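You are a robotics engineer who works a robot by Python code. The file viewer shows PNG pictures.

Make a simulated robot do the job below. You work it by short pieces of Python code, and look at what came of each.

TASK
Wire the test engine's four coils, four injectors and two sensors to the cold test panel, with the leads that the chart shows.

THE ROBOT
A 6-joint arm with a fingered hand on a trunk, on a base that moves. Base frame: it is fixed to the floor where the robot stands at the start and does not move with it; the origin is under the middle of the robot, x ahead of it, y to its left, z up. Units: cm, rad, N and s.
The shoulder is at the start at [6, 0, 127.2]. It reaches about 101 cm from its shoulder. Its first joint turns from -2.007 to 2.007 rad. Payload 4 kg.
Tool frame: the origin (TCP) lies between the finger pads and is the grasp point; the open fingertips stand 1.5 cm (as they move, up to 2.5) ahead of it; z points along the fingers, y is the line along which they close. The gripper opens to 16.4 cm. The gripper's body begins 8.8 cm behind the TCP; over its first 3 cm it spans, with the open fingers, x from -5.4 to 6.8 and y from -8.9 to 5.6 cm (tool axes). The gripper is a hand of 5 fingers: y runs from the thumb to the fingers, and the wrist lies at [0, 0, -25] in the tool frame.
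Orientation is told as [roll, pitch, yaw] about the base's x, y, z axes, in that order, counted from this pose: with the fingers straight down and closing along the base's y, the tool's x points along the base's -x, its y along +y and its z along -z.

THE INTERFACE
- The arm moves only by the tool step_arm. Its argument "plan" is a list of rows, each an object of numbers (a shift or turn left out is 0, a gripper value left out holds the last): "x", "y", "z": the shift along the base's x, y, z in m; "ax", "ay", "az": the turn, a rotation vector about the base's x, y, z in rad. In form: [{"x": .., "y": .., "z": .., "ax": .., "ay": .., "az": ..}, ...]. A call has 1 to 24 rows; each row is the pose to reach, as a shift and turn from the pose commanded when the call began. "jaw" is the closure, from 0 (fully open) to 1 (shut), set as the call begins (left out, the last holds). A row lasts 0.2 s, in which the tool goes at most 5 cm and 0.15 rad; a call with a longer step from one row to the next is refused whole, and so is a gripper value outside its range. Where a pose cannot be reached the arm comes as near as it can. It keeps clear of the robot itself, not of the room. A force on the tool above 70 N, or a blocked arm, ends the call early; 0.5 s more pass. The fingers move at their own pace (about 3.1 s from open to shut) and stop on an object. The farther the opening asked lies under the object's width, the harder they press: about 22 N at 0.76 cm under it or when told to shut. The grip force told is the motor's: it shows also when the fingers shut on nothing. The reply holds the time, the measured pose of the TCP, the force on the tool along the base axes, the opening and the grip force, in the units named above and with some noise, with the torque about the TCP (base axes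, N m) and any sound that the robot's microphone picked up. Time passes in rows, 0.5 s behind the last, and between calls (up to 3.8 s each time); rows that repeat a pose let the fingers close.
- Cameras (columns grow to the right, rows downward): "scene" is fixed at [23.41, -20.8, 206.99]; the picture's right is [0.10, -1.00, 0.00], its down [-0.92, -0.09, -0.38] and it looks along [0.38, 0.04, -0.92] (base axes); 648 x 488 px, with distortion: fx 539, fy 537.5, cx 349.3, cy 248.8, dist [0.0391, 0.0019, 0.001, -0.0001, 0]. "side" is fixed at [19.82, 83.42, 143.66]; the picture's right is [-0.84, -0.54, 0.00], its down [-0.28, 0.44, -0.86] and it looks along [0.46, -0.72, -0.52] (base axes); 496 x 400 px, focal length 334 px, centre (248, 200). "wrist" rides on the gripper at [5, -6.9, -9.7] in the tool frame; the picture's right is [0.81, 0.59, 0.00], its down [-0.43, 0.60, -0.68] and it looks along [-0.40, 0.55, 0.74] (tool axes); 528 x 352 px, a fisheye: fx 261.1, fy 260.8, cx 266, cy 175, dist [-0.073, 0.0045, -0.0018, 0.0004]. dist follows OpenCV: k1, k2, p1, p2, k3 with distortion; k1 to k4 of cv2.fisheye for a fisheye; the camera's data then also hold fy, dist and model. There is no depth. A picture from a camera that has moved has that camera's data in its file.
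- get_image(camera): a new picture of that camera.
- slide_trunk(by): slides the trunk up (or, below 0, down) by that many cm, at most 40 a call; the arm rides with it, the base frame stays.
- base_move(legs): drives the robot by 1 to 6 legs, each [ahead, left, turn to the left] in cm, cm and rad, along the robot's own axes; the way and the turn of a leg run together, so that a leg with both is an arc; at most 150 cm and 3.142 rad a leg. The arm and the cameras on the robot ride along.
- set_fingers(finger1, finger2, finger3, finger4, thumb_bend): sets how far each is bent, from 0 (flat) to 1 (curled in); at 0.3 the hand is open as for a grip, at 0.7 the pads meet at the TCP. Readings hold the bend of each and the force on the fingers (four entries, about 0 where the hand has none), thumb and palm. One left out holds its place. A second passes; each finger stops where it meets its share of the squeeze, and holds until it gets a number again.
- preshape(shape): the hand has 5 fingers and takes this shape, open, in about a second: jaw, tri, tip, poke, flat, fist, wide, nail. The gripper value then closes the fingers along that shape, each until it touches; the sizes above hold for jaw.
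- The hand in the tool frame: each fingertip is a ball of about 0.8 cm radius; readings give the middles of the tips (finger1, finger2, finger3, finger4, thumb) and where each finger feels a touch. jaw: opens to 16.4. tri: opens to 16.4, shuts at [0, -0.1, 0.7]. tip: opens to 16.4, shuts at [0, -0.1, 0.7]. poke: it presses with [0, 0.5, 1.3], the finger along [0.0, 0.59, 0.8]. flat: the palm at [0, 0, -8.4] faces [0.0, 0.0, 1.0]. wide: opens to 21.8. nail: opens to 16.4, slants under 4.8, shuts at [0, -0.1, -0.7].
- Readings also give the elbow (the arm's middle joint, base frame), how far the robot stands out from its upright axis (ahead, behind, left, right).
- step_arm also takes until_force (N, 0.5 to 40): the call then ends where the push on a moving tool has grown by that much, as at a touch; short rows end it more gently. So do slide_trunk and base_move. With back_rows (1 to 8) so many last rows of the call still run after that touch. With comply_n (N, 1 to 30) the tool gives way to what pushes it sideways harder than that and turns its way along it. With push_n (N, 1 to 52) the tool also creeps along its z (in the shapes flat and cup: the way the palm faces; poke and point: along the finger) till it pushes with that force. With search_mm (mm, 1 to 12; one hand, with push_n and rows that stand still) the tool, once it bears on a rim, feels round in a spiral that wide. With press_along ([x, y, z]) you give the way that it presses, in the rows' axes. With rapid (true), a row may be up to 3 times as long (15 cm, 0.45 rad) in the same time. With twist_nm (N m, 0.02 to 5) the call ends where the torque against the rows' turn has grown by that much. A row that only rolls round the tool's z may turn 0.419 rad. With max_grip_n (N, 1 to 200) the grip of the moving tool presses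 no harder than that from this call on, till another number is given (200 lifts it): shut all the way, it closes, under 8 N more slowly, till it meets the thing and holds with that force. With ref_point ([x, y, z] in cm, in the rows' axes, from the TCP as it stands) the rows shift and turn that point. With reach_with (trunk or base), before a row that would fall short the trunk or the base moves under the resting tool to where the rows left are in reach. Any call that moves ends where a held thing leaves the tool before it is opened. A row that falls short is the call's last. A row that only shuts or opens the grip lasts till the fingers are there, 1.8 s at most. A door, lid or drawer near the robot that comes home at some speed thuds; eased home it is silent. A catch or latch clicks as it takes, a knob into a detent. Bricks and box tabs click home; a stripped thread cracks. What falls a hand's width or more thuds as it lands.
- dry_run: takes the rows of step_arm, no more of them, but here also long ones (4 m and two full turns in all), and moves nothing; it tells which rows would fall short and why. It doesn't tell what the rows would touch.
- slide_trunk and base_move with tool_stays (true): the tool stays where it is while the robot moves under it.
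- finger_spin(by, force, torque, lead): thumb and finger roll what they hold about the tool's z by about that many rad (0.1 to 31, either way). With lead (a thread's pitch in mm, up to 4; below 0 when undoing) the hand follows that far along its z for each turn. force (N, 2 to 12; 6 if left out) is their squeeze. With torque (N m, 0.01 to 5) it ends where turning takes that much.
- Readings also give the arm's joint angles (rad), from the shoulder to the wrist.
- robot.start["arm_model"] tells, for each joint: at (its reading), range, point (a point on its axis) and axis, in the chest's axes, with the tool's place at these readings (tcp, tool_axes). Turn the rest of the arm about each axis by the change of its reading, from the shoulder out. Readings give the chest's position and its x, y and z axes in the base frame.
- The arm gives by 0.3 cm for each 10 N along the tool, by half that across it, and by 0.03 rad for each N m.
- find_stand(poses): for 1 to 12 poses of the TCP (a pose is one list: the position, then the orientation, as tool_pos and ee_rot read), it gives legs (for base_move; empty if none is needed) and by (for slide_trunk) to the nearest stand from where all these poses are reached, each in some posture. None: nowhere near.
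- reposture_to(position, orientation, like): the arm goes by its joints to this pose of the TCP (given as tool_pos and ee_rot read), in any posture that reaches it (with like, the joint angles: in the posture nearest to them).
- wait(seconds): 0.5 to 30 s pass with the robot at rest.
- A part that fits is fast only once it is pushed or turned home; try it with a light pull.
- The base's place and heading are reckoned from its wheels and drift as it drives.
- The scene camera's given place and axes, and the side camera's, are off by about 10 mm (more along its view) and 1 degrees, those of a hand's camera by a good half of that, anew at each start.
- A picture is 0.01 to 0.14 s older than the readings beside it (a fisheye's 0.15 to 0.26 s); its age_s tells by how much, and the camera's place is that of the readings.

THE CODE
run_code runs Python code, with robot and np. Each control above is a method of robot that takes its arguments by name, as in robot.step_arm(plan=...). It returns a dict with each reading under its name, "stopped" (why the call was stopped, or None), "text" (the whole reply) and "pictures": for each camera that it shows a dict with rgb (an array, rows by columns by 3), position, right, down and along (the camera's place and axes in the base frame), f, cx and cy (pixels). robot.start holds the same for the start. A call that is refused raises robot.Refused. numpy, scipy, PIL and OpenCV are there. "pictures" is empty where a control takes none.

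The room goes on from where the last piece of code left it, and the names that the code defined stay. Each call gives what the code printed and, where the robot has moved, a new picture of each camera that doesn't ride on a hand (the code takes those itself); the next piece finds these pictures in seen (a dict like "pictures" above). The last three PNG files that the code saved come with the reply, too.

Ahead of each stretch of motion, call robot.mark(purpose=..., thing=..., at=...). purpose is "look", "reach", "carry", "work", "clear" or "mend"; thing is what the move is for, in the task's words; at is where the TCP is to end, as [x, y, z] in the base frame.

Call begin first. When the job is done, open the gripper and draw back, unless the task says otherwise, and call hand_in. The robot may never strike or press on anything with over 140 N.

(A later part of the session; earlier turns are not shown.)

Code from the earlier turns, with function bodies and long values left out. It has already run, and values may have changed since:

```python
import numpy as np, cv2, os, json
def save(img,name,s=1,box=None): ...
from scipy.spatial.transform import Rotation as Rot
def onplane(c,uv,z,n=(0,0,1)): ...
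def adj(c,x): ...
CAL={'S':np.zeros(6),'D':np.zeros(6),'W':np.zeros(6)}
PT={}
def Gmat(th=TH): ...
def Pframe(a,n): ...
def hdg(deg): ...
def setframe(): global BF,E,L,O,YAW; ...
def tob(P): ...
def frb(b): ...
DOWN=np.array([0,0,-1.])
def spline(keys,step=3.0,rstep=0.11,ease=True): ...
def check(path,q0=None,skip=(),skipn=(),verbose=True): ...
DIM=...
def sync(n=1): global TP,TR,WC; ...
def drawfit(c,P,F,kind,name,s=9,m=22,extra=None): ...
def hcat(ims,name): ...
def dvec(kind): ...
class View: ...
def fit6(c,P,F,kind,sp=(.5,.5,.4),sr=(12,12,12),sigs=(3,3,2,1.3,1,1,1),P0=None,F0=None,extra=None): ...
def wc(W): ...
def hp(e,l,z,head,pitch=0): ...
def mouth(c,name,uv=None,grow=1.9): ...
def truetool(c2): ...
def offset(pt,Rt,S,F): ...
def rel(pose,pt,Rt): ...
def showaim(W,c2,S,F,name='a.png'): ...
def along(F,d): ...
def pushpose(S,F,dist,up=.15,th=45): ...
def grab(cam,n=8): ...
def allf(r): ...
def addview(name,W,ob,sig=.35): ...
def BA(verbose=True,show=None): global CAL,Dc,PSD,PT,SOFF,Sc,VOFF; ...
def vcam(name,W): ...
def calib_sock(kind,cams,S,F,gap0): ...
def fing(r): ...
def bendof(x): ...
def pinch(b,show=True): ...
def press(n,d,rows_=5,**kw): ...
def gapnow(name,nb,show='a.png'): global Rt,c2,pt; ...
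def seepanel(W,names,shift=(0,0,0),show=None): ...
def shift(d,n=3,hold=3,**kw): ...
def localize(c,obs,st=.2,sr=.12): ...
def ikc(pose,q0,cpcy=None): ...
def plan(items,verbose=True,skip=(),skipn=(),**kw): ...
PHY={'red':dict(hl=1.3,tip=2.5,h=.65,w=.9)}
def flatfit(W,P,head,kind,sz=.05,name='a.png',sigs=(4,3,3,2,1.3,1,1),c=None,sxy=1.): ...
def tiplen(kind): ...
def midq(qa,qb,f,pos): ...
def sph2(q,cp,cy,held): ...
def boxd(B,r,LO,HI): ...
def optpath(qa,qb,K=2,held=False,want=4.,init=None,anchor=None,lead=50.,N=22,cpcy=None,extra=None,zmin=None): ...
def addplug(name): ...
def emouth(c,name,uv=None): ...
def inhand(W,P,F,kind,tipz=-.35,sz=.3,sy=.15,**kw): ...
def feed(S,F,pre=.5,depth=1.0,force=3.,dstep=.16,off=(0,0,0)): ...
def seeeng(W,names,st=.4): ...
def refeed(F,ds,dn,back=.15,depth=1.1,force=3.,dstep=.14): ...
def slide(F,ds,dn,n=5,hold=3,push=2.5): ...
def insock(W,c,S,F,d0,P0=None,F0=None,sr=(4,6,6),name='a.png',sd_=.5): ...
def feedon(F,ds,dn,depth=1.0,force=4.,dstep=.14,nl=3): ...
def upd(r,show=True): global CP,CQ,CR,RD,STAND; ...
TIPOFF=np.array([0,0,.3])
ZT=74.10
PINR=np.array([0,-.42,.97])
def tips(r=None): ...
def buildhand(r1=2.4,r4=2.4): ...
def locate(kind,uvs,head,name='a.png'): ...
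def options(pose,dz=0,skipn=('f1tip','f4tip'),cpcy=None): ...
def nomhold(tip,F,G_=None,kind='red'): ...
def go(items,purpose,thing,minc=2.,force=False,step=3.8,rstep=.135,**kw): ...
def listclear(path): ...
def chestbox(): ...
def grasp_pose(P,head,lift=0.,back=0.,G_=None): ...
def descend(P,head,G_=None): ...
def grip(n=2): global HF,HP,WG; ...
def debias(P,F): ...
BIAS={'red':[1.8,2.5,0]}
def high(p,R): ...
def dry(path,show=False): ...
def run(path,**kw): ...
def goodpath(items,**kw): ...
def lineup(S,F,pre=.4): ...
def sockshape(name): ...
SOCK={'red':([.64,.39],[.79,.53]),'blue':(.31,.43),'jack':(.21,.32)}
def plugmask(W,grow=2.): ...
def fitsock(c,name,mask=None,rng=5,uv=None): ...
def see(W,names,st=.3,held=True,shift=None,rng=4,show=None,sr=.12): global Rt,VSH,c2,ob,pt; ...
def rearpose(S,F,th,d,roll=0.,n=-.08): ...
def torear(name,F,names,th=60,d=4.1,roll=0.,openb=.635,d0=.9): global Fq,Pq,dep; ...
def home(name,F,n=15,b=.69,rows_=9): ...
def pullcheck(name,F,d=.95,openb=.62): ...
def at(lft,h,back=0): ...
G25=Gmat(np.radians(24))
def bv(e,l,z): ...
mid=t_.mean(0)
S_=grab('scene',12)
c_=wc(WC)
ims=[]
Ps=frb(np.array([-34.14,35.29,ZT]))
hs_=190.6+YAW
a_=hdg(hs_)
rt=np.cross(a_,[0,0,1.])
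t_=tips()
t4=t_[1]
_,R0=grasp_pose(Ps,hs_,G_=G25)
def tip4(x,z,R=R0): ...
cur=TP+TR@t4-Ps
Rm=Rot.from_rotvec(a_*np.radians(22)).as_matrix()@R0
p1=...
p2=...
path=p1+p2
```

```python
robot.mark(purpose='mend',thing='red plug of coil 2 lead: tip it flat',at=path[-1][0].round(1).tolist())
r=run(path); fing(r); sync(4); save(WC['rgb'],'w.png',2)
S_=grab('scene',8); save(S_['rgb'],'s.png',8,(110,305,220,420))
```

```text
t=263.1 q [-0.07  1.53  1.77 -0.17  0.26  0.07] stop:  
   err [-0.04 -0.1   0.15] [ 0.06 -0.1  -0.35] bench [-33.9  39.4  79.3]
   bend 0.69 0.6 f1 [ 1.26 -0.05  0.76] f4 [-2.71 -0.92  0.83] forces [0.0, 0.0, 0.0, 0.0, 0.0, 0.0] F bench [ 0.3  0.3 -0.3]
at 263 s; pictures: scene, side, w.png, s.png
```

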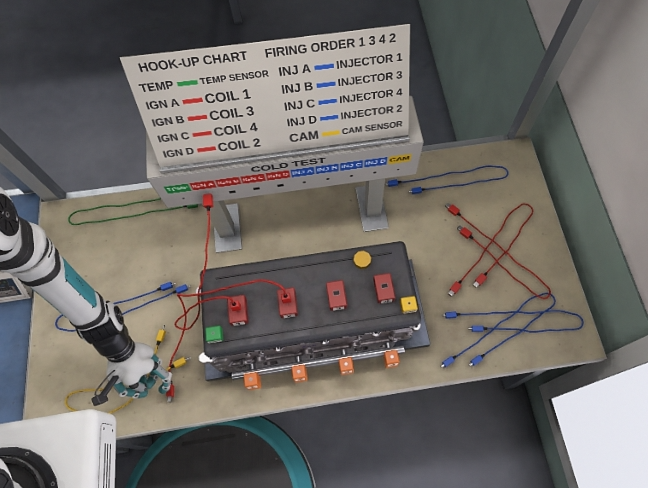

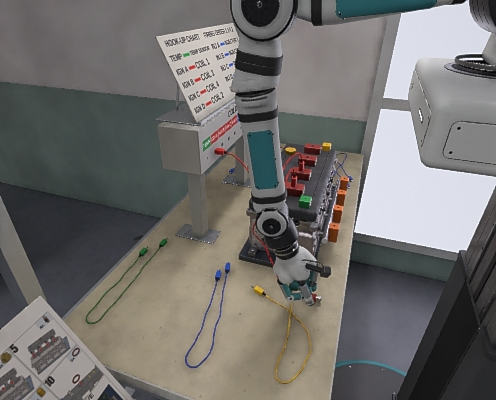

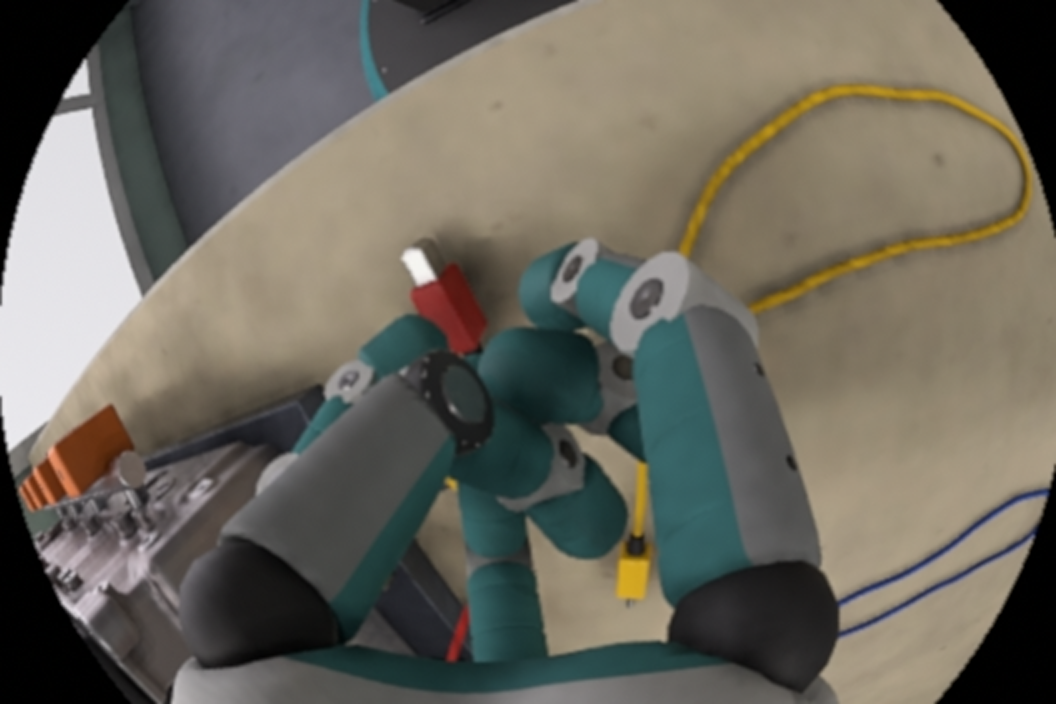

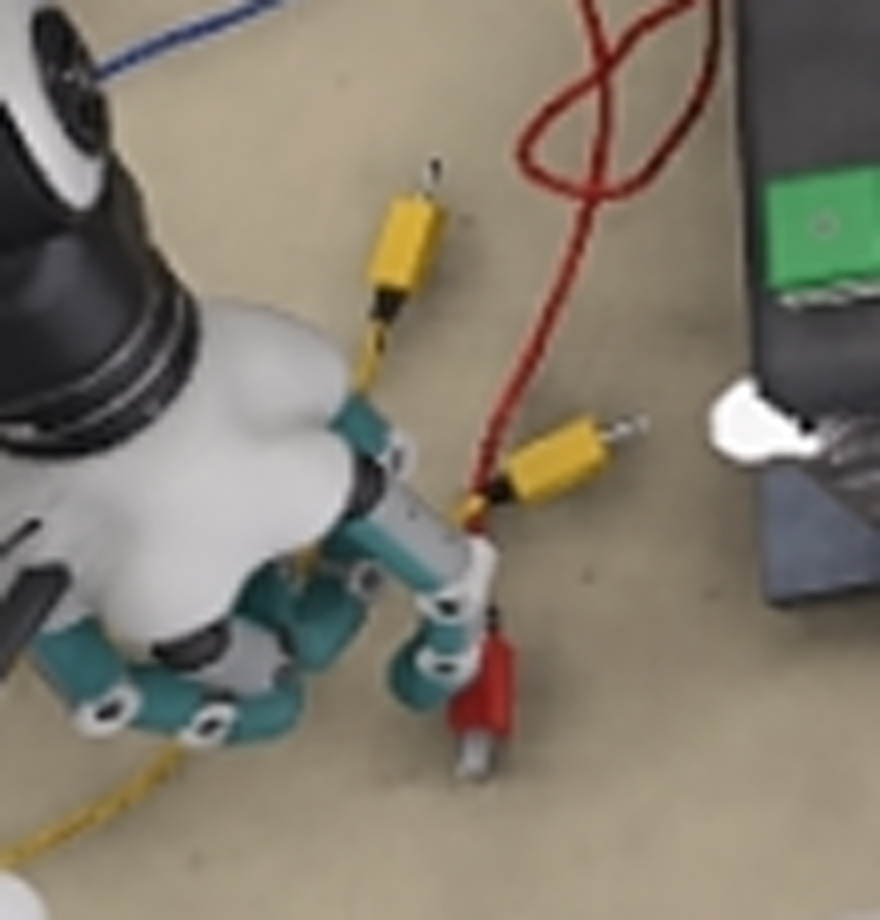

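```python
Lv=bv(0,1,0); Zv=np.array([0,0,1.])
print(robot.start['arm_model'] if False else [(j['range']) for j in robot.start['arm_model']['joints']] if 'joints' in robot.start['arm_model'] else robot.start['arm_model'].keys())
S=PT['IGND']; print(tob(S))
for side in (1,-1):
  for th in (35,45,55):
    F=Pframe(E,-side*Lv)   # hand comes from the side 'side'
    R=F@Gmat(np.radians(th)).T if False else None
    pose=nomhold(S+E*.9,F,G_=Gmat(np.radians(th)))
    print('side',side,'th',th,'z',(pose[1][:,2]@E).round(2),(pose[1][:,2]@Lv).round(2),'x up',pose[1][2,0].round(2))
    for dz in (0,-12):
        print(' dz',dz); options(pose,dz)
```

```text
dict_keys(['at', 'range', 'point', 'axis', 'slides', 'tcp', 'tool_axes'])
[ -0.     2.57 105.  ]
side 1 th 35 z 0.57 -0.82 x up 1.0
 dz 0
   [ 0.36  1.46  1.63  0.59 -1.53  1.54] m -0.11 [(-2.7, 'loop2', 'wrist'), (-0.7, 'loop1', 'wrist')]
   [ 0.36  1.46  1.63 -2.55  1.53 -1.6 ] m -0.11 [(-2.7, 'loop2', 'wrist'), (-0.7, 'loop1', 'wrist')]
 dz -12
   [ 0.36  1.13  1.91  0.6  -1.48  1.51] m -0.07 [(-2.8, 'loop2', 'wrist'), (-0.8, 'loop1', 'wrist')]
   [ 0.36  1.13  1.91 -2.54  1.48 -1.63] m -0.07 [(-2.8, 'loop2', 'wrist'), (-0.8, 'loop1', 'wrist')]
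side 1 th 45 z 0.71 -0.71 x up 1.0
 dz 0
   [ 0.47  1.45  1.68 -2.82  1.56 -1.57] m -0.15 [(-2.7, 'loop2', 'wrist'), (-0.7, 'loop1', 'wrist')]
   [ 0.47  1.45  1.68  0.32 -1.56  1.57] m -0.15 [(-2.7, 'loop2', 'wrist'), (-0.7, 'loop1', 'wrist')]
 dz -12
   [ 0.47  1.12  1.97 -2.82  1.51 -1.59] m -0.10 [(-2.7, 'loop2', 'wrist'), (-0.7, 'loop1', 'wrist')]
   [ 0.47  1.12  1.97  0.32 -1.51  1.55] m -0.10 [(-2.7, 'loop2', 'wrist'), (-0.7, 'loop1', 'wrist')]
side 1 th 55 z 0.82 -0.57 x up 1.0
 dz 0
   [ 0.58  1.45  1.7  -3.11  1.58 -1.57] m -0.25 [(-2.5, 'loop2', 'hous'), (-2.1, 'Pc1', 'wrist')]
   [ 0.58  1.45  1.7   0.03 -1.58  1.57] m -0.17 [(-2.5, 'loop2', 'hous'), (-2.1, 'Pc1', 'wrist')]
 dz -12
   [ 0.58  1.11  1.99 -3.11  1.53 -1.57] m -0.25 [(-2.5, 'loop2', 'hous'), (-2.1, 'Pc1', 'wrist')]
   [ 0.58  1.11  1.99  0.03 -1.53  1.57] m -0.11 [(-2.5, 'loop2', 'hous'), (-2.1, 'Pc1', 'wrist')]
side -1 th 35 z 0.57 0.82 x up -1.0
 dz 0
 dz -12
   [0.97 1.65 0.57 1.34 1.86 2.46] m -0.44 [(2.2, 'panel', 'f4dip'), (2.9, 'c4', 'wrist')]
   [ 0.97  1.65  0.57 -1.8  -1.86 -0.69] m -0.44 [(2.2, 'panel', 'f4dip'), (2.9, 'c4', 'wrist')]
side -1 th 45 z 0.71 0.71 x up -1.0
 dz 0
 dz -12
   [0.99 1.47 0.96 1.41 1.71 2.28] m -0.29 [(2.5, 'panel', 'f1dip'), (2.8, 'c4', 'wrist')]
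   [ 0.99  1.47  0.96 -1.73 -1.71 -0.86] m -0.29 [(2.5, 'panel', 'f1dip'), (2.8, 'c4', 'wrist')]
side -1 th 55 z 0.82 0.57 x up -1.0
 dz 0
   [ 1.    1.72  0.82 -1.61 -1.59 -0.97] m -0.18 [(2.8, 'panel', 'f1dip'), (3.7, 'c3', 'wrist')]
   [1.   1.72 0.82 1.54 1.59 2.17] m -0.18 [(2.8, 'panel', 'f4dip'), (3.6, 'c3', 'wrist')]
 dz -12
   [ 1.    1.35  1.21 -1.61 -1.59 -1.  ] m -0.18 [(2.8, 'panel', 'f4dip'), (3.7, 'c3', 'wrist')]
   [1.   1.35 1.21 1.53 1.59 2.14] m -0.18 [(2.8, 'panel', 'f4dip'), (3.7, 'c3', 'wrist')]
at 263 s; pictures: none, as the robot has not moved
```

```python
print(DIM); print(PHY); print(BIAS); print(SOCK); print(dvec('red'),dvec('yellow'))
Sc_=adj(S_,CAL['S']); D_=grab('side',8); Dc_=adj(D_,CAL['D'])
def sp_(x,y,z=.65): return tob(onplane(Sc_,(110+x/8-.5,305+y/8-.5),ZT+z)).round(2)
print('ya body',sp_(555,460,1.0),'tip',sp_(645,422,.4),'relief',sp_(490,492,1.3))
print('yb body',sp_(405,245),'tip',sp_(437,160),'relief',sp_(388,305))
print('red',sp_(487,690,.9),sp_(476,550,.9),sp_(483,470,1),sp_(505,410,1.3),sp_(545,330,2.5))
```

```text
{'red': {'b': [2.789742918374244, 1.8888743936333423, 1.4753239163724619], 't': [1.18, 1.17, 0.68], 'rb': np.float64(0.2762955678696943), 'rt': 0.08, 'co': [-0.4, 0.2]}, 'blue': {'b': [2.6, 1.4, 1.3], 't': [0.95, 0.55, 0.55], 'rb': 0.14, 'rt': 0.1}, 'yellow': {'b': [2.6, 1.3, 1.3], 't': [1.4, 0.35, 0.35], 'rb': 0.14, 'rt': 0.1}, 'green': {'b': [2.6, 1.3, 1.3], 't': [1.4, 0.35, 0.35], 'rb': 0.14, 'rt': 0.1}, 'redS': {'b': [2.789742918374244, 1.4753239163724619, 1.8888743936333423], 't': [1.18, 0.68, 1.17], 'rb': np.float64(0.2762955678696943), 'rt': 0.08, 'co': [-0.4, 0.2]}}
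{'red': {'hl': 1.3, 'tip': 2.65, 'h': 0.65, 'w': 0.9}}
{'red': [1.8, 2.5, 0]}
{'red': ([0.64, 0.39], [0.79, 0.53]), 'blue': (0.31, 0.43), 'jack': (0.21, 0.32)}
[2.79 1.89 1.48 1.18 1.17 0.68 0.28 0.08] [2.6  1.3  1.3  1.4  0.35 0.35 0.14 0.1 ]
ya body [-27.65  33.49  75.1 ] tip [-26.79  30.94  74.5 ] relief [-28.38  35.35  75.4 ]
yb body [-20.17  37.93  74.75] tip [-17.61  36.91  74.75] relief [-21.98  38.47  74.75]
red [-34.13  35.68  75.  ] [-29.96  35.91  75.  ] [-27.61  35.63  75.1 ] [-25.97  34.85  75.4 ] [-24.03  33.25  76.6 ]
at 263 s; pictures: none, as the robot has not moved
```

```python
PHY['yellow']={'hl':1.3,'tip':2.7,'h':.65,'w':.65}; PHY['green']=dict(PHY['yellow']); PHY['blue']={'hl':1.3,'tip':2.25,'h':.65,'w':.7}
PP=frb(np.array([-27.65,33.5,ZT+.65])); PH=-70+YAW
g=grasp_pose(PP+hdg(PH)*.8,PH,4,1.5)
Rm=Rot.from_rotvec([0,0,np.radians(45)]).as_matrix()@TR
path=spline([(TP,TR),((TP+g[0])/2+np.array([0,0,1.6]),Rm),g],step=3,rstep=.135)
check(path); listclear(path); print(dry(path))
```

```text
rows 15 margin 0.70 dq 0.16 q end [-0.42  1.62  1.86 -1.95  0.66  0.56] min clear [(4.0, 'table', 'f4tip', 0), (4.2, 'table', 'f4tip', 14)] end (4.2, 'table', 'f4tip', 14)
0 [-34.  39.  80.] [-0.09  1.52  1.78 -0.24  0.25  0.08] [(4.0, 'table', 'f4tip'), (8.6, 'loop1', 'wrist')]
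2 [-33.  39.  80.] [-0.14  1.5   1.81 -0.54  0.26  0.18] [(4.8, 'table', 'f4tip'), (8.8, 'ebase', 'f4tip')]
4 [-32.  38.  81.] [-0.18  1.48  1.83 -0.87  0.27  0.31] [(5.3, 'table', 'f4tip'), (8.6, 'ebase', 'f4tip')]
6 [-31.  37.  81.] [-0.23  1.49  1.84 -1.18  0.31  0.43] [(5.5, 'table', 'f1tip'), (8.4, 'ebase', 'f4tip')]
8 [-30.  37.  81.] [-0.29  1.5   1.85 -1.44  0.38  0.52] [(5.4, 'table', 'f1tip'), (8.2, 'ebase', 'f4tip')]
10 [-30.  36.  81.] [-0.34  1.53  1.86 -1.67  0.47  0.57] [(5.1, 'table', 'f1tip'), (8.1, 'ebase', 'f4tip')]
12 [-29.  36.  80.] [-0.39  1.58  1.86 -1.85  0.57  0.58] [(4.7, 'table', 'f1tip'), (7.2, 'ebase', 'f1tip')]
14 [-28.  36.  79.] [-0.42  1.62  1.86 -1.95  0.66  0.56] [(4.2, 'table', 'f4tip'), (6.4, 'ebase', 'f1tip')]
True
at 263 s; pictures: scene, side
```

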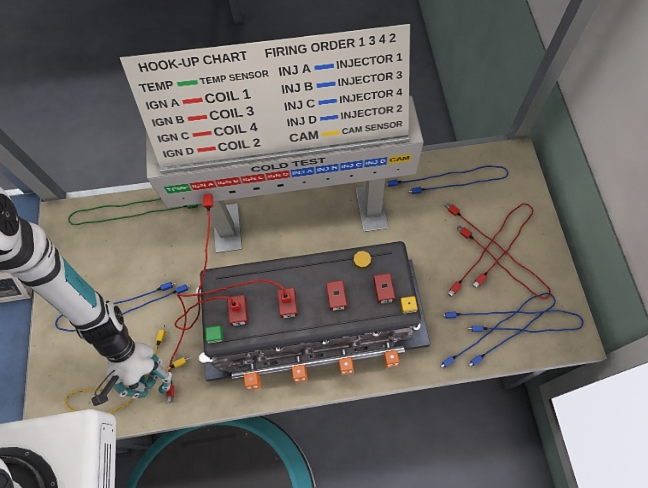

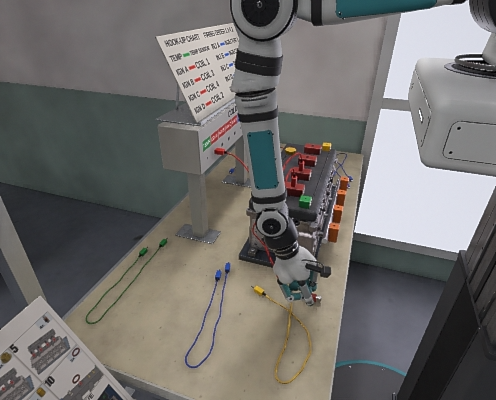

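```python
robot.mark(purpose='mend',thing='yellow plug: take it off the red cord',at=grasp_pose(PP,PH)[0].round(1).tolist())
r=run(path); pinch(.64); sync(6)
c_=wc(WC)
F0=Pframe(hdg(PH),DOWN)
out=fit6(c_,PP+Zv*.25,F0,'yellow',sp=(.6,.6,.2),sr=(15,12,10))
P1,F1=out[:2]; print(tob(P1),P1[2]-ZT,np.degrees(np.arctan2(F1[1,0],F1[0,0]))-YAW,np.degrees(np.arcsin(F1[2,0])),out[2])
drawfit(c_,P1,F1,'yellow','a.png',8); save(WC['rgb'],'w.png',2)
```

```text
t=266.6 q [-0.42  1.62  1.85 -1.96  0.66  0.55] stop:  
   err [0.08 0.06 0.01] [-0.04  0.29  0.25] bench [-28.34  35.69  79.49]
t=267.6 q [-0.42  1.62  1.85 -1.95  0.66  0.55] stop:  
   bend 0.64 0.64 f1 [ 1.85 -0.53  0.98] f4 [-1.97 -0.65  0.99] forces [0.1, 0.0, 0.0, 0.0, 0.0, 0.1] F bench [-0.1 -0.2 -0. ]
[-28.03  33.61  75.18] 1.0812575706274288 -70.51005773549765 -6.521914309349997 {'x': [-0.23, 0.32, -0.18, 14.92, -6.42, 1.35, -0.05, 0.0], 'sd': [0.02, 0.03, 0.1, 1.53, 3.53, 0.83], 'cost': 42}
at 268 s; pictures: scene, side, a.png, w.png
```

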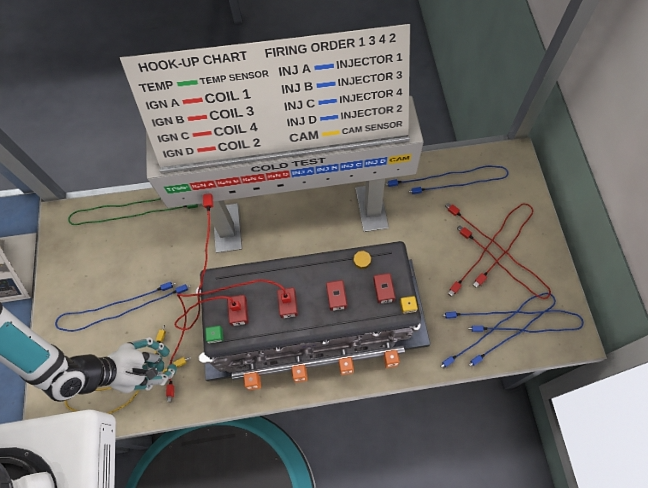

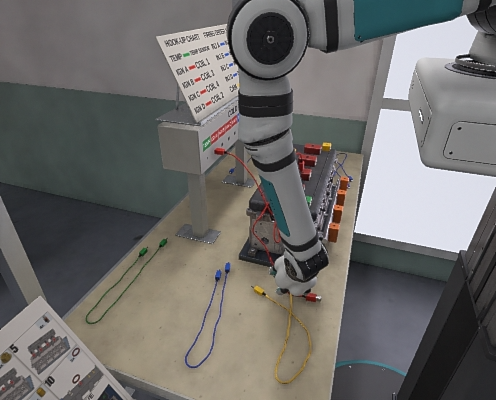

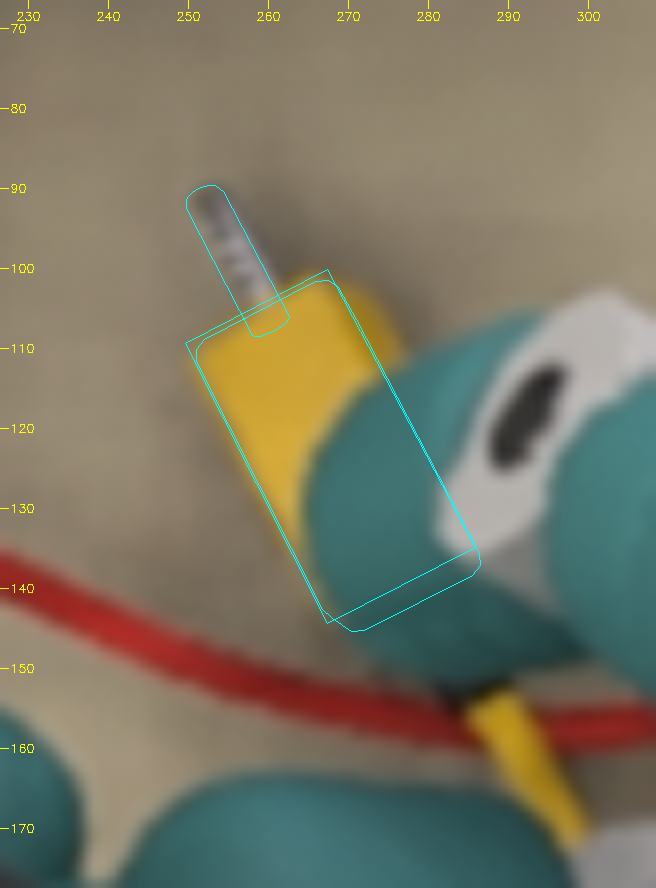

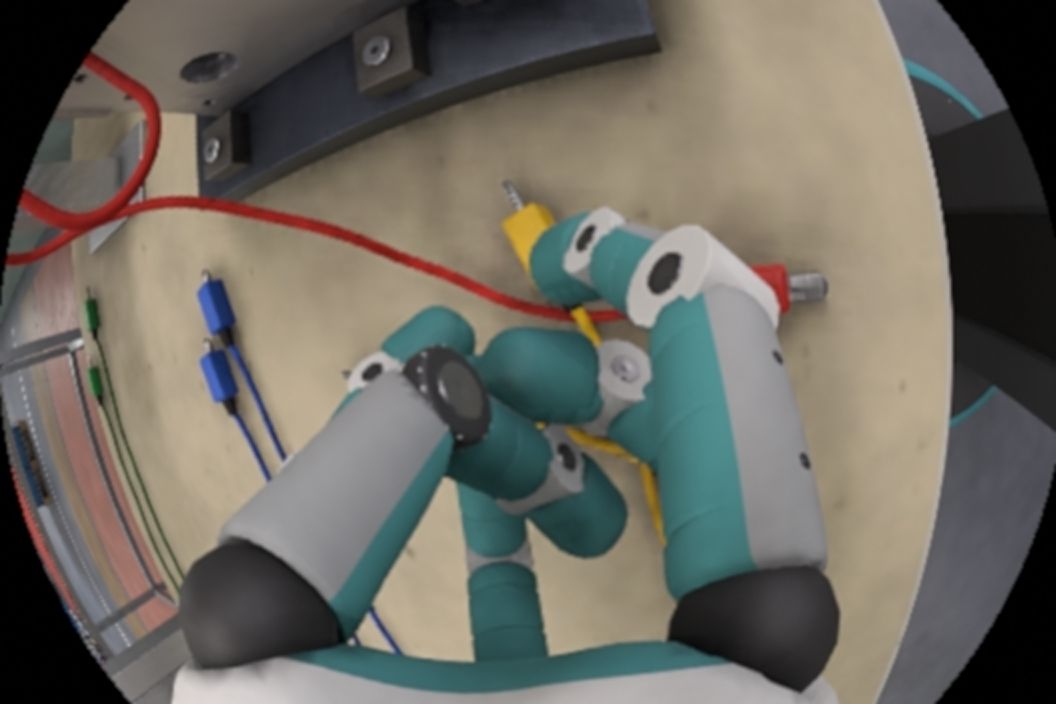

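```python
PP=frb(np.array([-27.9,33.55,ZT+.65])); PH=-70.5+YAW
g=grasp_pose(PP+hdg(PH)*.95,PH,.2,0)
g1=grasp_pose(PP+hdg(PH)*.95,PH,2.2,0)
path=spline([(TP,TR),g1,g],step=1.2)
r=run(path,until_force=4); fing(r); sync(3); Wa=WC
pinch(.78); sync(4)
hcat([cv2.resize(Wa['rgb'][60:220,170:360],None,fx=4,fy=4,interpolation=cv2.INTER_CUBIC),cv2.resize(WC['rgb'][60:220,170:360],None,fx=4,fy=4,interpolation=cv2.INTER_CUBIC)],'w.png')
WY1=WC
```

```text
t=269.9 q [-0.36  1.73  1.74 -1.98  0.68  0.53] stop:  
   err [ 0.06 -0.18  0.14] [-0.18 -0.18  0.14] bench [-28.1   33.97  75.82]
   bend 0.64 0.64 f1 [ 1.85 -0.53  0.98] f4 [-1.88 -0.61  0.98] forces [0.0, 0.0, 0.1, 0.0, 0.0, 0.0] F bench [-0.4  0.9  0.1]
t=271.1 q [-0.36  1.72  1.74 -1.98  0.68  0.53] stop:  ['touch: [[0.57, -0.17, 0.37], -, -, [-0.65, -0.19, 0.59], -]']
   bend 0.7 0.69 f1 [ 1.22 -0.2   0.73] f4 [-1.31 -0.2   0.65] forces [6.8, 0.0, 0.1, 7.0, 0.0, 0.0] F bench [-0.1 -0.2  0.3]
at 271 s; pictures: scene, side, w.png
```

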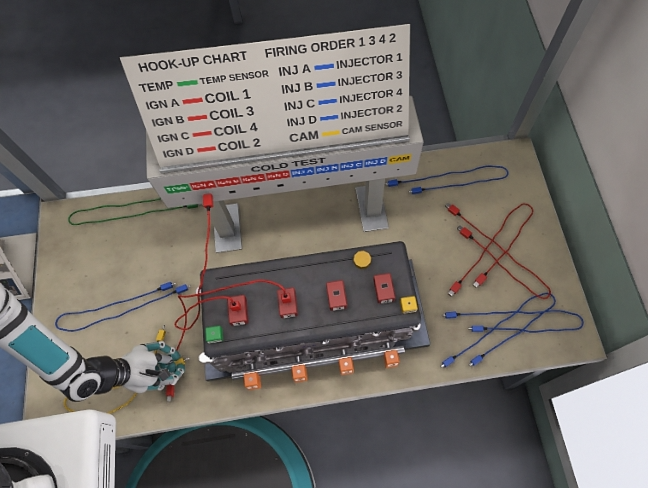

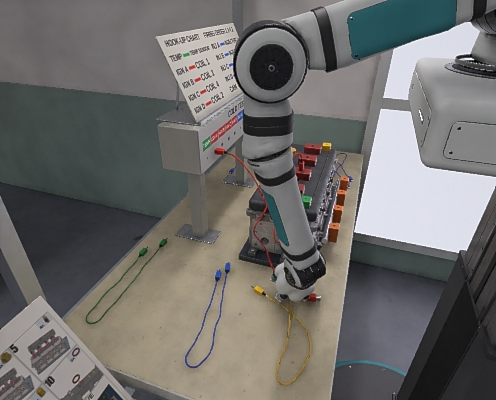

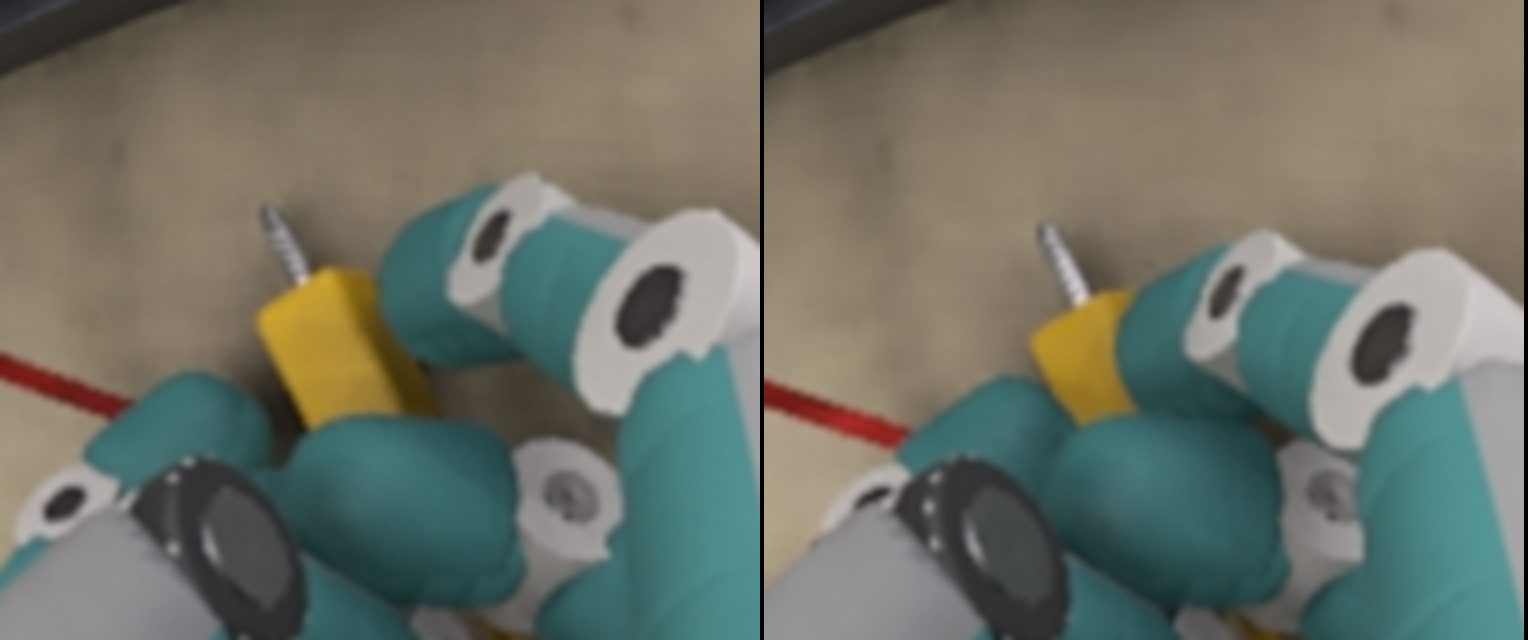

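```python
Pn=frb(np.array([-18.8,45.5,ZT+.65])); Hn=-40+YAW
g=grasp_pose(Pn+hdg(Hn)*.95,Hn,.12,0)
k1=(TP+bv(-.3,1.2,3.2),TR)
k2=((TP+g[0])/2+bv(-1,1,4.6),Rot.from_rotvec([0,0,np.radians(14)]).as_matrix()@TR)
k3=(g[0]+bv(-.3,-.3,2.2),g[1])
path=spline([(TP,TR),k1,k2,k3,g],step=2.0)
check(path); 
robot.mark(purpose='mend',thing='yellow plug: lay it clear of the red cord',at=g[0].round(1).tolist())
r=run(path); fing(r); sync(3); WY2=WC
save(WC['rgb'],'w.png',2)
```

```text
rows 12 margin 0.71 dq 0.07 q end [-0.55  1.71  1.62 -2.11  0.69  0.27] min clear [(0.3, 'table', 'f1tip', 11), (1.2, 'table', 'f1tip', 10)] end (0.3, 'table', 'f1tip', 11)
t=274.0 q [-0.56  1.7   1.62 -2.1   0.68  0.28] stop:  ['touch: [[0.83, -0.31, 0.42], -, -, [-0.61, -0.29, 0.42], -]']
   err [-0.18 -0.07  0.02] [ 0.19  0.34 -0.29] bench [-19.49  45.89  75.62]
   bend 0.69 0.69 f1 [ 1.19 -0.18  0.69] f4 [-1.2  -0.35  0.62] forces [8.8, 0.0, 0.0, 7.0, 0.1, 0.0] F bench [-1.7 -1.   4.6]
at 274 s; pictures: scene, side, w.png
```

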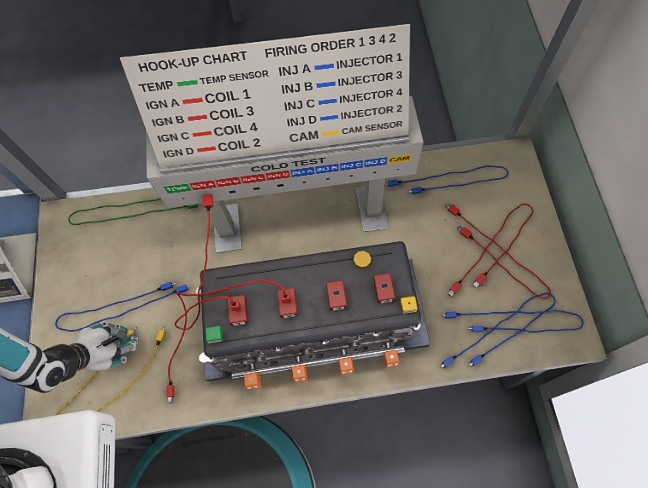

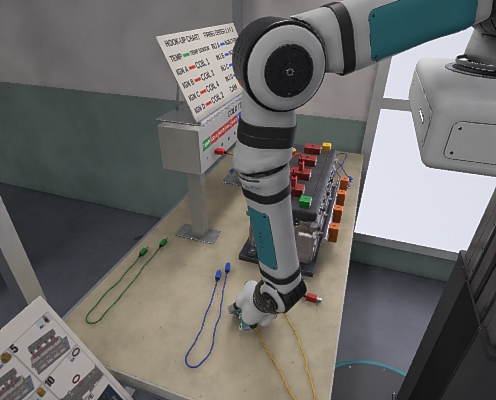

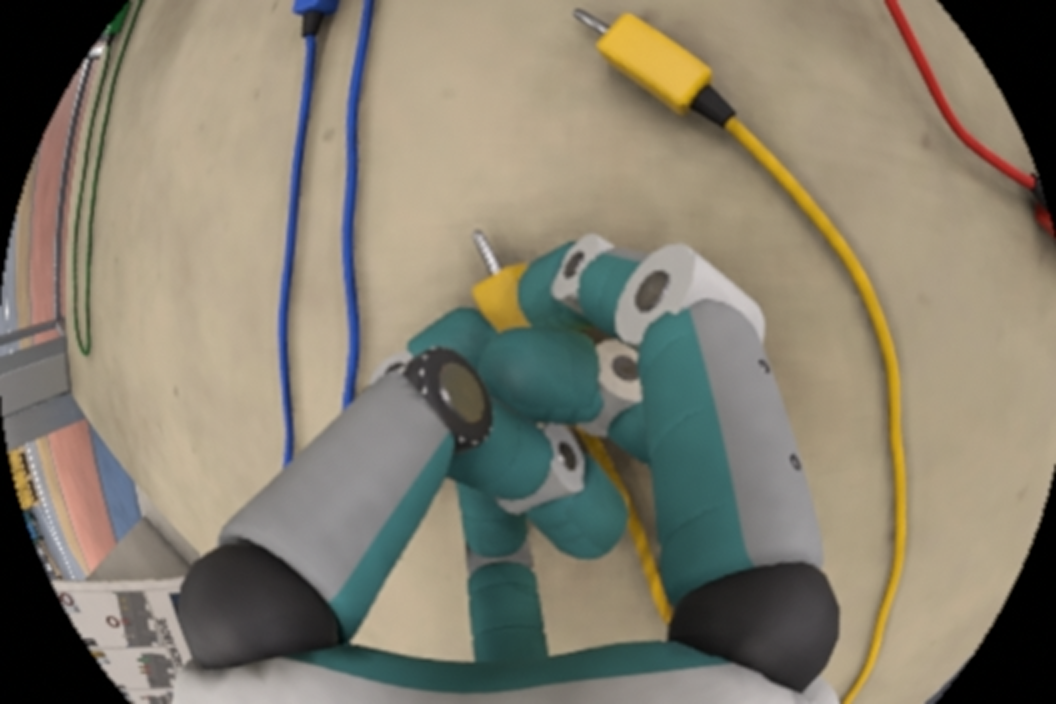

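```python
robot.mark(purpose='clear',thing='yellow plug',at=(TP+Zv*3).round(1).tolist())
pinch(.635); sync(6); WY3=WC
Ps=frb(np.array([-34.15,35.45,ZT+.9])); hs_=190.6+YAW; a_=hdg(hs_); rt=np.cross(a_,Zv)
g=grasp_pose(Ps-rt*1.0,hs_,4,1.2)
def Rzd(d): return Rot.from_rotvec([0,0,np.radians(d)]).as_matrix()
path=spline([(TP,TR),(TP+bv(-.6,.3,3.0),Rzd(-4)@TR),((TP+g[0])/2+bv(-1.5,1.5,4.0),Rzd(-65)@TR),g],step=3,rstep=.138)
check(path); listclear(path); ok=dry(path); print(ok)
```

```text
t=275.2 q [-0.56  1.71  1.62 -2.11  0.68  0.28] stop:  
   bend 0.63 0.63 f1 [ 2.17 -0.66  0.89] f4 [-2.05 -0.7   1.03] forces [0.1, 0.0, 0.0, 0.0, 0.1, 0.1] F bench [-0.6 -0.2  1.1]
rows 18 margin 0.74 dq 0.17 q end [ 0.03  1.6   1.53 -0.21  0.62 -0.  ] min clear [(1.8, 'table', 'f1tip', 0), (3.8, 'table', 'f1tip', 1)] end (4.2, 'table', 'f4tip', 17)
0 [-20.  46.  77.] [-0.57  1.66  1.67 -2.07  0.67  0.28] [(1.8, 'table', 'f1tip'), (13.1, 'loop1', 'cam')]
2 [-22.  46.  80.] [-0.61  1.58  1.71 -1.76  0.62  0.26] [(4.6, 'table', 'f1tip'), (14.3, 'loop1', 'cam')]
4 [-23.  45.  81.] [-0.6   1.55  1.7  -1.45  0.58  0.19] [(5.5, 'table', 'f1tip'), (15.3, 'loop1', 'cam')]
6 [-25.  44.  81.] [-0.55  1.54  1.68 -1.16  0.57  0.12] [(6.0, 'table', 'f1tip'), (14.9, 'loop1', 'f4tip')]
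8 [-27.  42.  81.] [-0.48  1.53  1.66 -0.92  0.57  0.06] [(6.2, 'table', 'f1tip'), (12.9, 'loop1', 'f4tip')]
10 [-28.  41.  81.] [-0.38  1.53  1.63 -0.71  0.59  0.03] [(6.1, 'table', 'f1tip'), (11.2, 'loop1', 'f4dip')]
12 [-29.  39.  81.] [-0.27  1.55  1.61 -0.53  0.6   0.01] [(5.8, 'table', 'f4tip'), (9.1, 'loop1', 'f4pip')]
14 [-30.  37.  81.] [-0.14  1.56  1.58 -0.38  0.61 -0.  ] [(5.3, 'table', 'f4tip'), (7.2, 'loop1', 'f4pip')]
16 [-31.  35.  80.] [-0.    1.59  1.54 -0.24  0.62 -0.  ] [(4.4, 'table', 'f4tip'), (4.8, 'loop1', 'kn')]
True
at 275 s; pictures: scene, side
```

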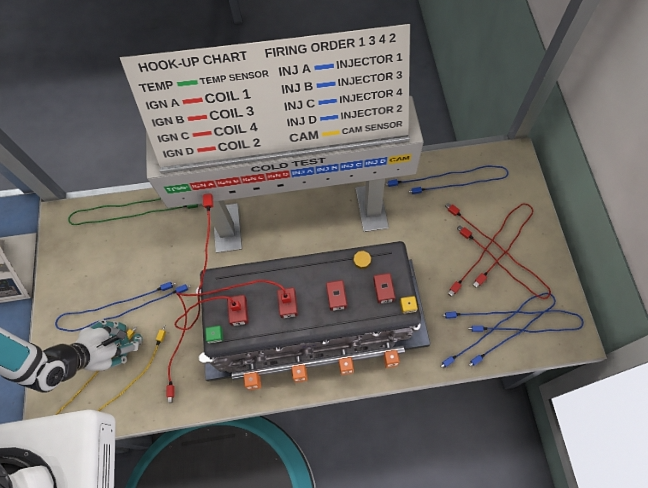

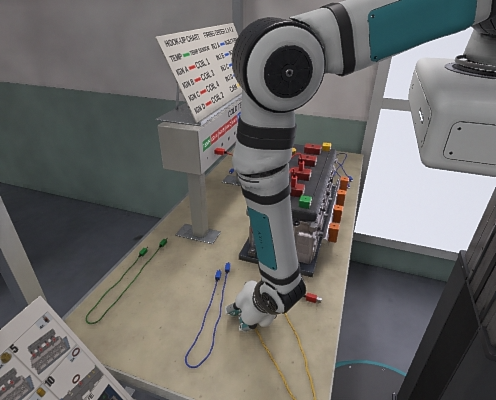

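```python
robot.mark(purpose='reach',thing='red plug of coil 2 lead',at=grasp_pose(Ps,hs_)[0].round(1).tolist())
r=run(path)
r=upd(robot.set_fingers(finger1=.575,finger4=.575,finger2=.78)); fing(r); print(r['fingertips'],r['bend']); sync(6)
c_=wc(WC)
F0=Rot.from_rotvec(a_*np.radians(-90)).as_matrix()@Pframe(a_,DOWN)
out=fit6(c_,Ps,F0,'red',sp=(.6,.6,.05),sr=(8,4,8))
P1,F1=out[:2]; print(tob(P1),P1[2]-ZT,np.degrees(np.arctan2(F1[1,0],F1[0,0]))-YAW,out[2])
drawfit(c_,P1,F1,'red','a.png',8); save(WC['rgb'],'w.png',2)
```

```text
t=279.2 q [ 0.02  1.6   1.53 -0.2   0.63 -0.01] stop:  
   err [-0.03  0.21  0.01] [-0.12  0.32 -0.04] bench [-31.2   35.19  79.49]
t=280.4 q [ 0.02  1.6   1.53 -0.21  0.63 -0.01] stop:  
   bend 0.57 0.57 f1 [ 3.27 -1.11  0.83] f4 [-3.35 -1.05  1.  ] forces [0.0, 0.0, 0.0, 0.0, 0.0, 0.0] F bench [ 0.1 -0.   0.1]
[[3.27, -1.11, 0.53], [0.13, -0.86, -1.84], [-0.75, -0.76, -1.89], [-3.35, -1.05, 0.7], [0.06, 2.8, -4.12]] [0.57, 0.84, 0.82, 0.57, 1.0]
[-34.3   35.63  74.5 ] 0.40305760284006453 -179.29935429418086 {'x': [0.12, -0.5, 0.21, 6.22, -10.07, -2.9, 1.25, -0.0], 'sd': [0.02, 0.07, 0.02, 1.03, 0.41, 1.2], 'cost': 35}
at 280 s; pictures: scene, side, a.png, w.png
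```

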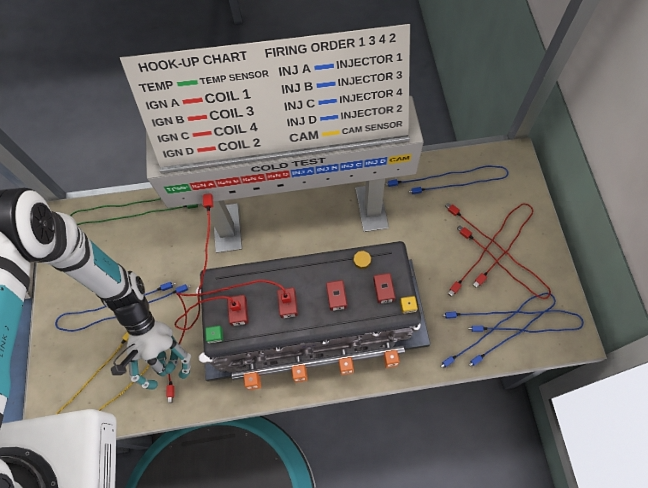

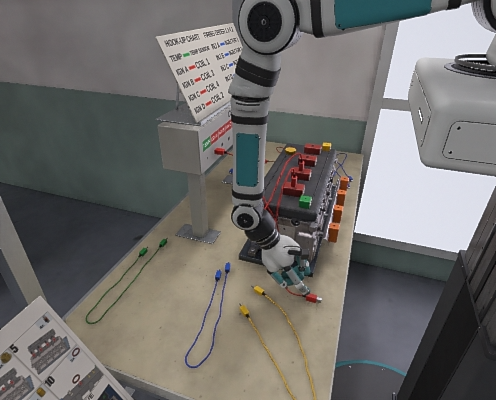

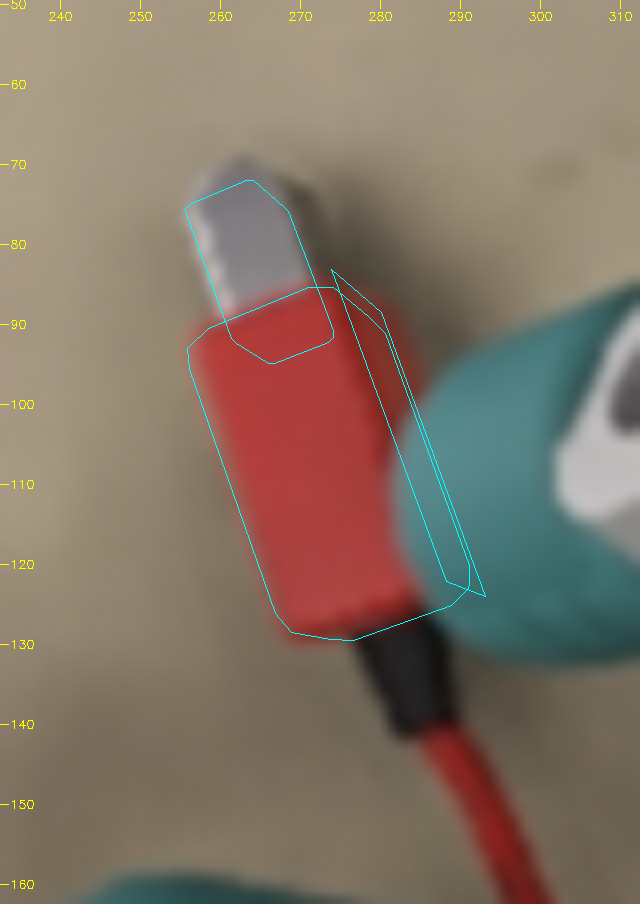

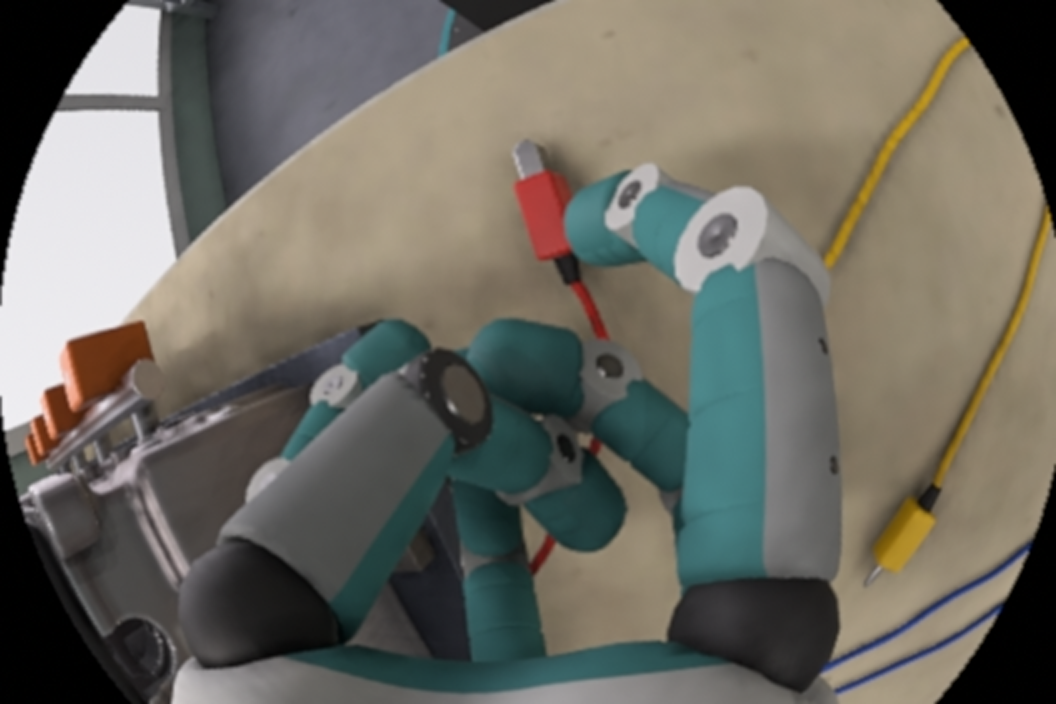

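```python
out=fit6(c_,Ps,F0,'red',sp=(.6,.02,.6),sr=(3,8,2))
P1,F1=out[:2]; print(tob(P1),P1[2]-ZT,np.degrees(np.arctan2(F1[1,0],F1[0,0]))-YAW,out[2])
drawfit(c_,P1,F1,'red','a.png',8)
r=upd(robot.set_fingers(finger2=.745,finger3=.745)); print(r['fingertips'],r['bend'],r['finger forces']); sync(4); save(WC['rgb'],'w.png',2)
```

```text
[-34.24  35.83  74.99] 0.8934744074565657 -180.27627308017406 {'x': [0.02, -0.01, 0.39, 2.42, -10.89, -0.49, 1.32, -0.02], 'sd': [0.01, 0.02, 0.01, 1.15, 0.44, 1.0], 'cost': 32}
t=281.7 q [ 0.02  1.6   1.53 -0.21  0.63 -0.01] stop:  
[[3.27, -1.11, 0.53], [0.5, -0.27, -0.16], [-0.59, -0.09, -0.13], [-3.35, -1.05, 0.7], [0.03, 2.76, -3.98]] [0.57, 0.75, 0.75, 0.57, 1.0] [0.0, 0.1, 0.0, 0.0, 0.1, 0.0]
at 282 s; pictures: scene, side, a.png, w.png
```

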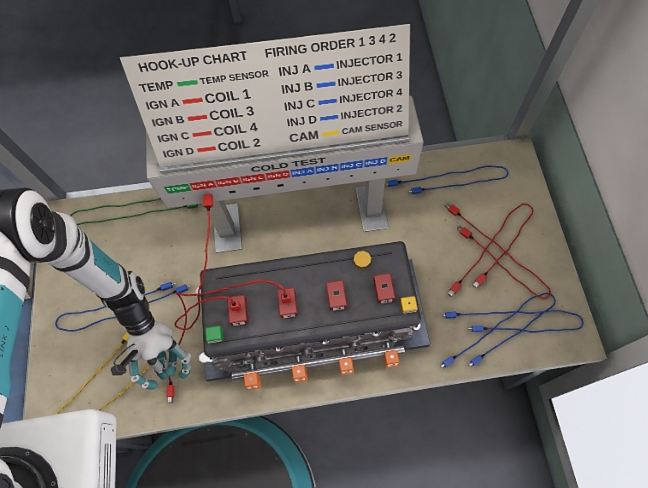

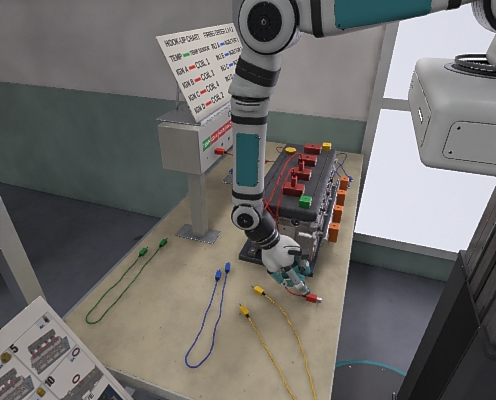

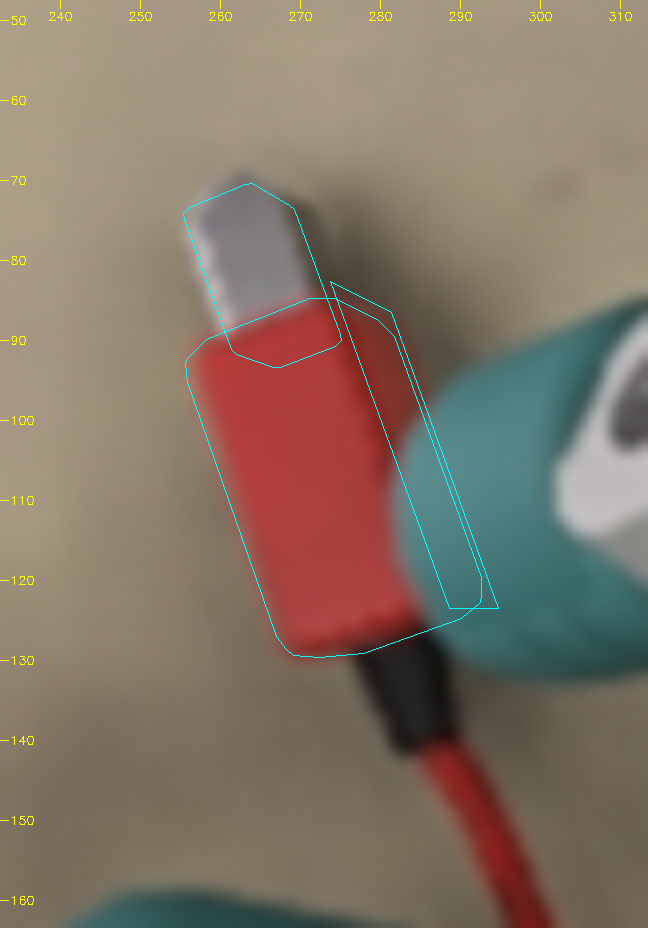

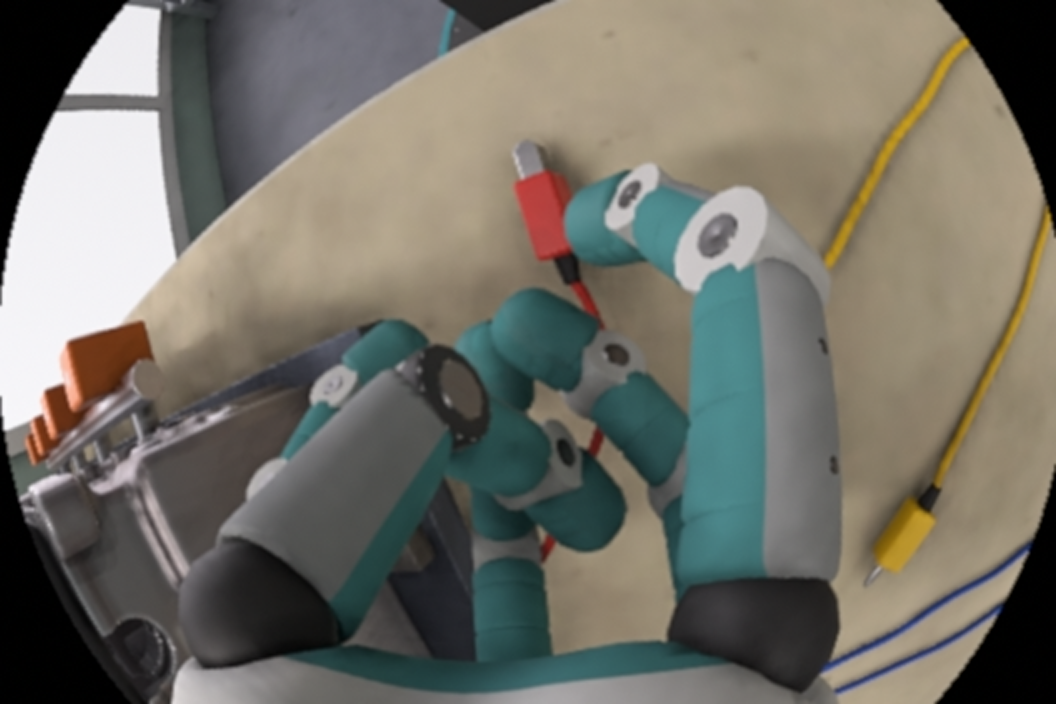

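```python
r=upd(robot.set_fingers(finger1=.53,finger2=.778,finger3=.778)); print(r['fingertips'],r['bend']); sync(2)
FT=np.array(r['fingertips'])+TIPOFF
Ps=P1.copy(); Ps[2]=ZT; hs_=179.7+YAW; a_=hdg(hs_); rt=np.cross(a_,Zv)
G30=Gmat(np.radians(30))
p0,R0=grasp_pose(Ps+a_*.55,hs_,G_=G30)
for nm,t in list(zip(['f1','f2','f3','f4'],FT))+[('pinr',np.array(PINR))]:
    v=p0+R0@t-Ps; print(nm,'x %.2f fwd %.2f z %.2f'%(v@rt,v@a_,v[2]))
```

```text
t=282.8 q [ 0.02  1.6   1.53 -0.21  0.63 -0.01] stop:  
[[4.15, -1.29, 0.58], [0.58, -0.15, -0.01], [-0.48, -0.1, 0.12], [-3.35, -1.05, 0.7], [0.03, 2.76, -3.98]] [0.53, 0.74, 0.74, 0.57, 1.0]
f1 x 4.15 fwd 0.57 z 1.34
f2 x 0.58 fwd -0.71 z 1.28
f3 x -0.48 fwd -0.69 z 1.15
f4 x -3.35 fwd 0.42 z 1.12
pinr x 0.00 fwd -0.14 z 0.83
at 283 s; pictures: scene, side
```

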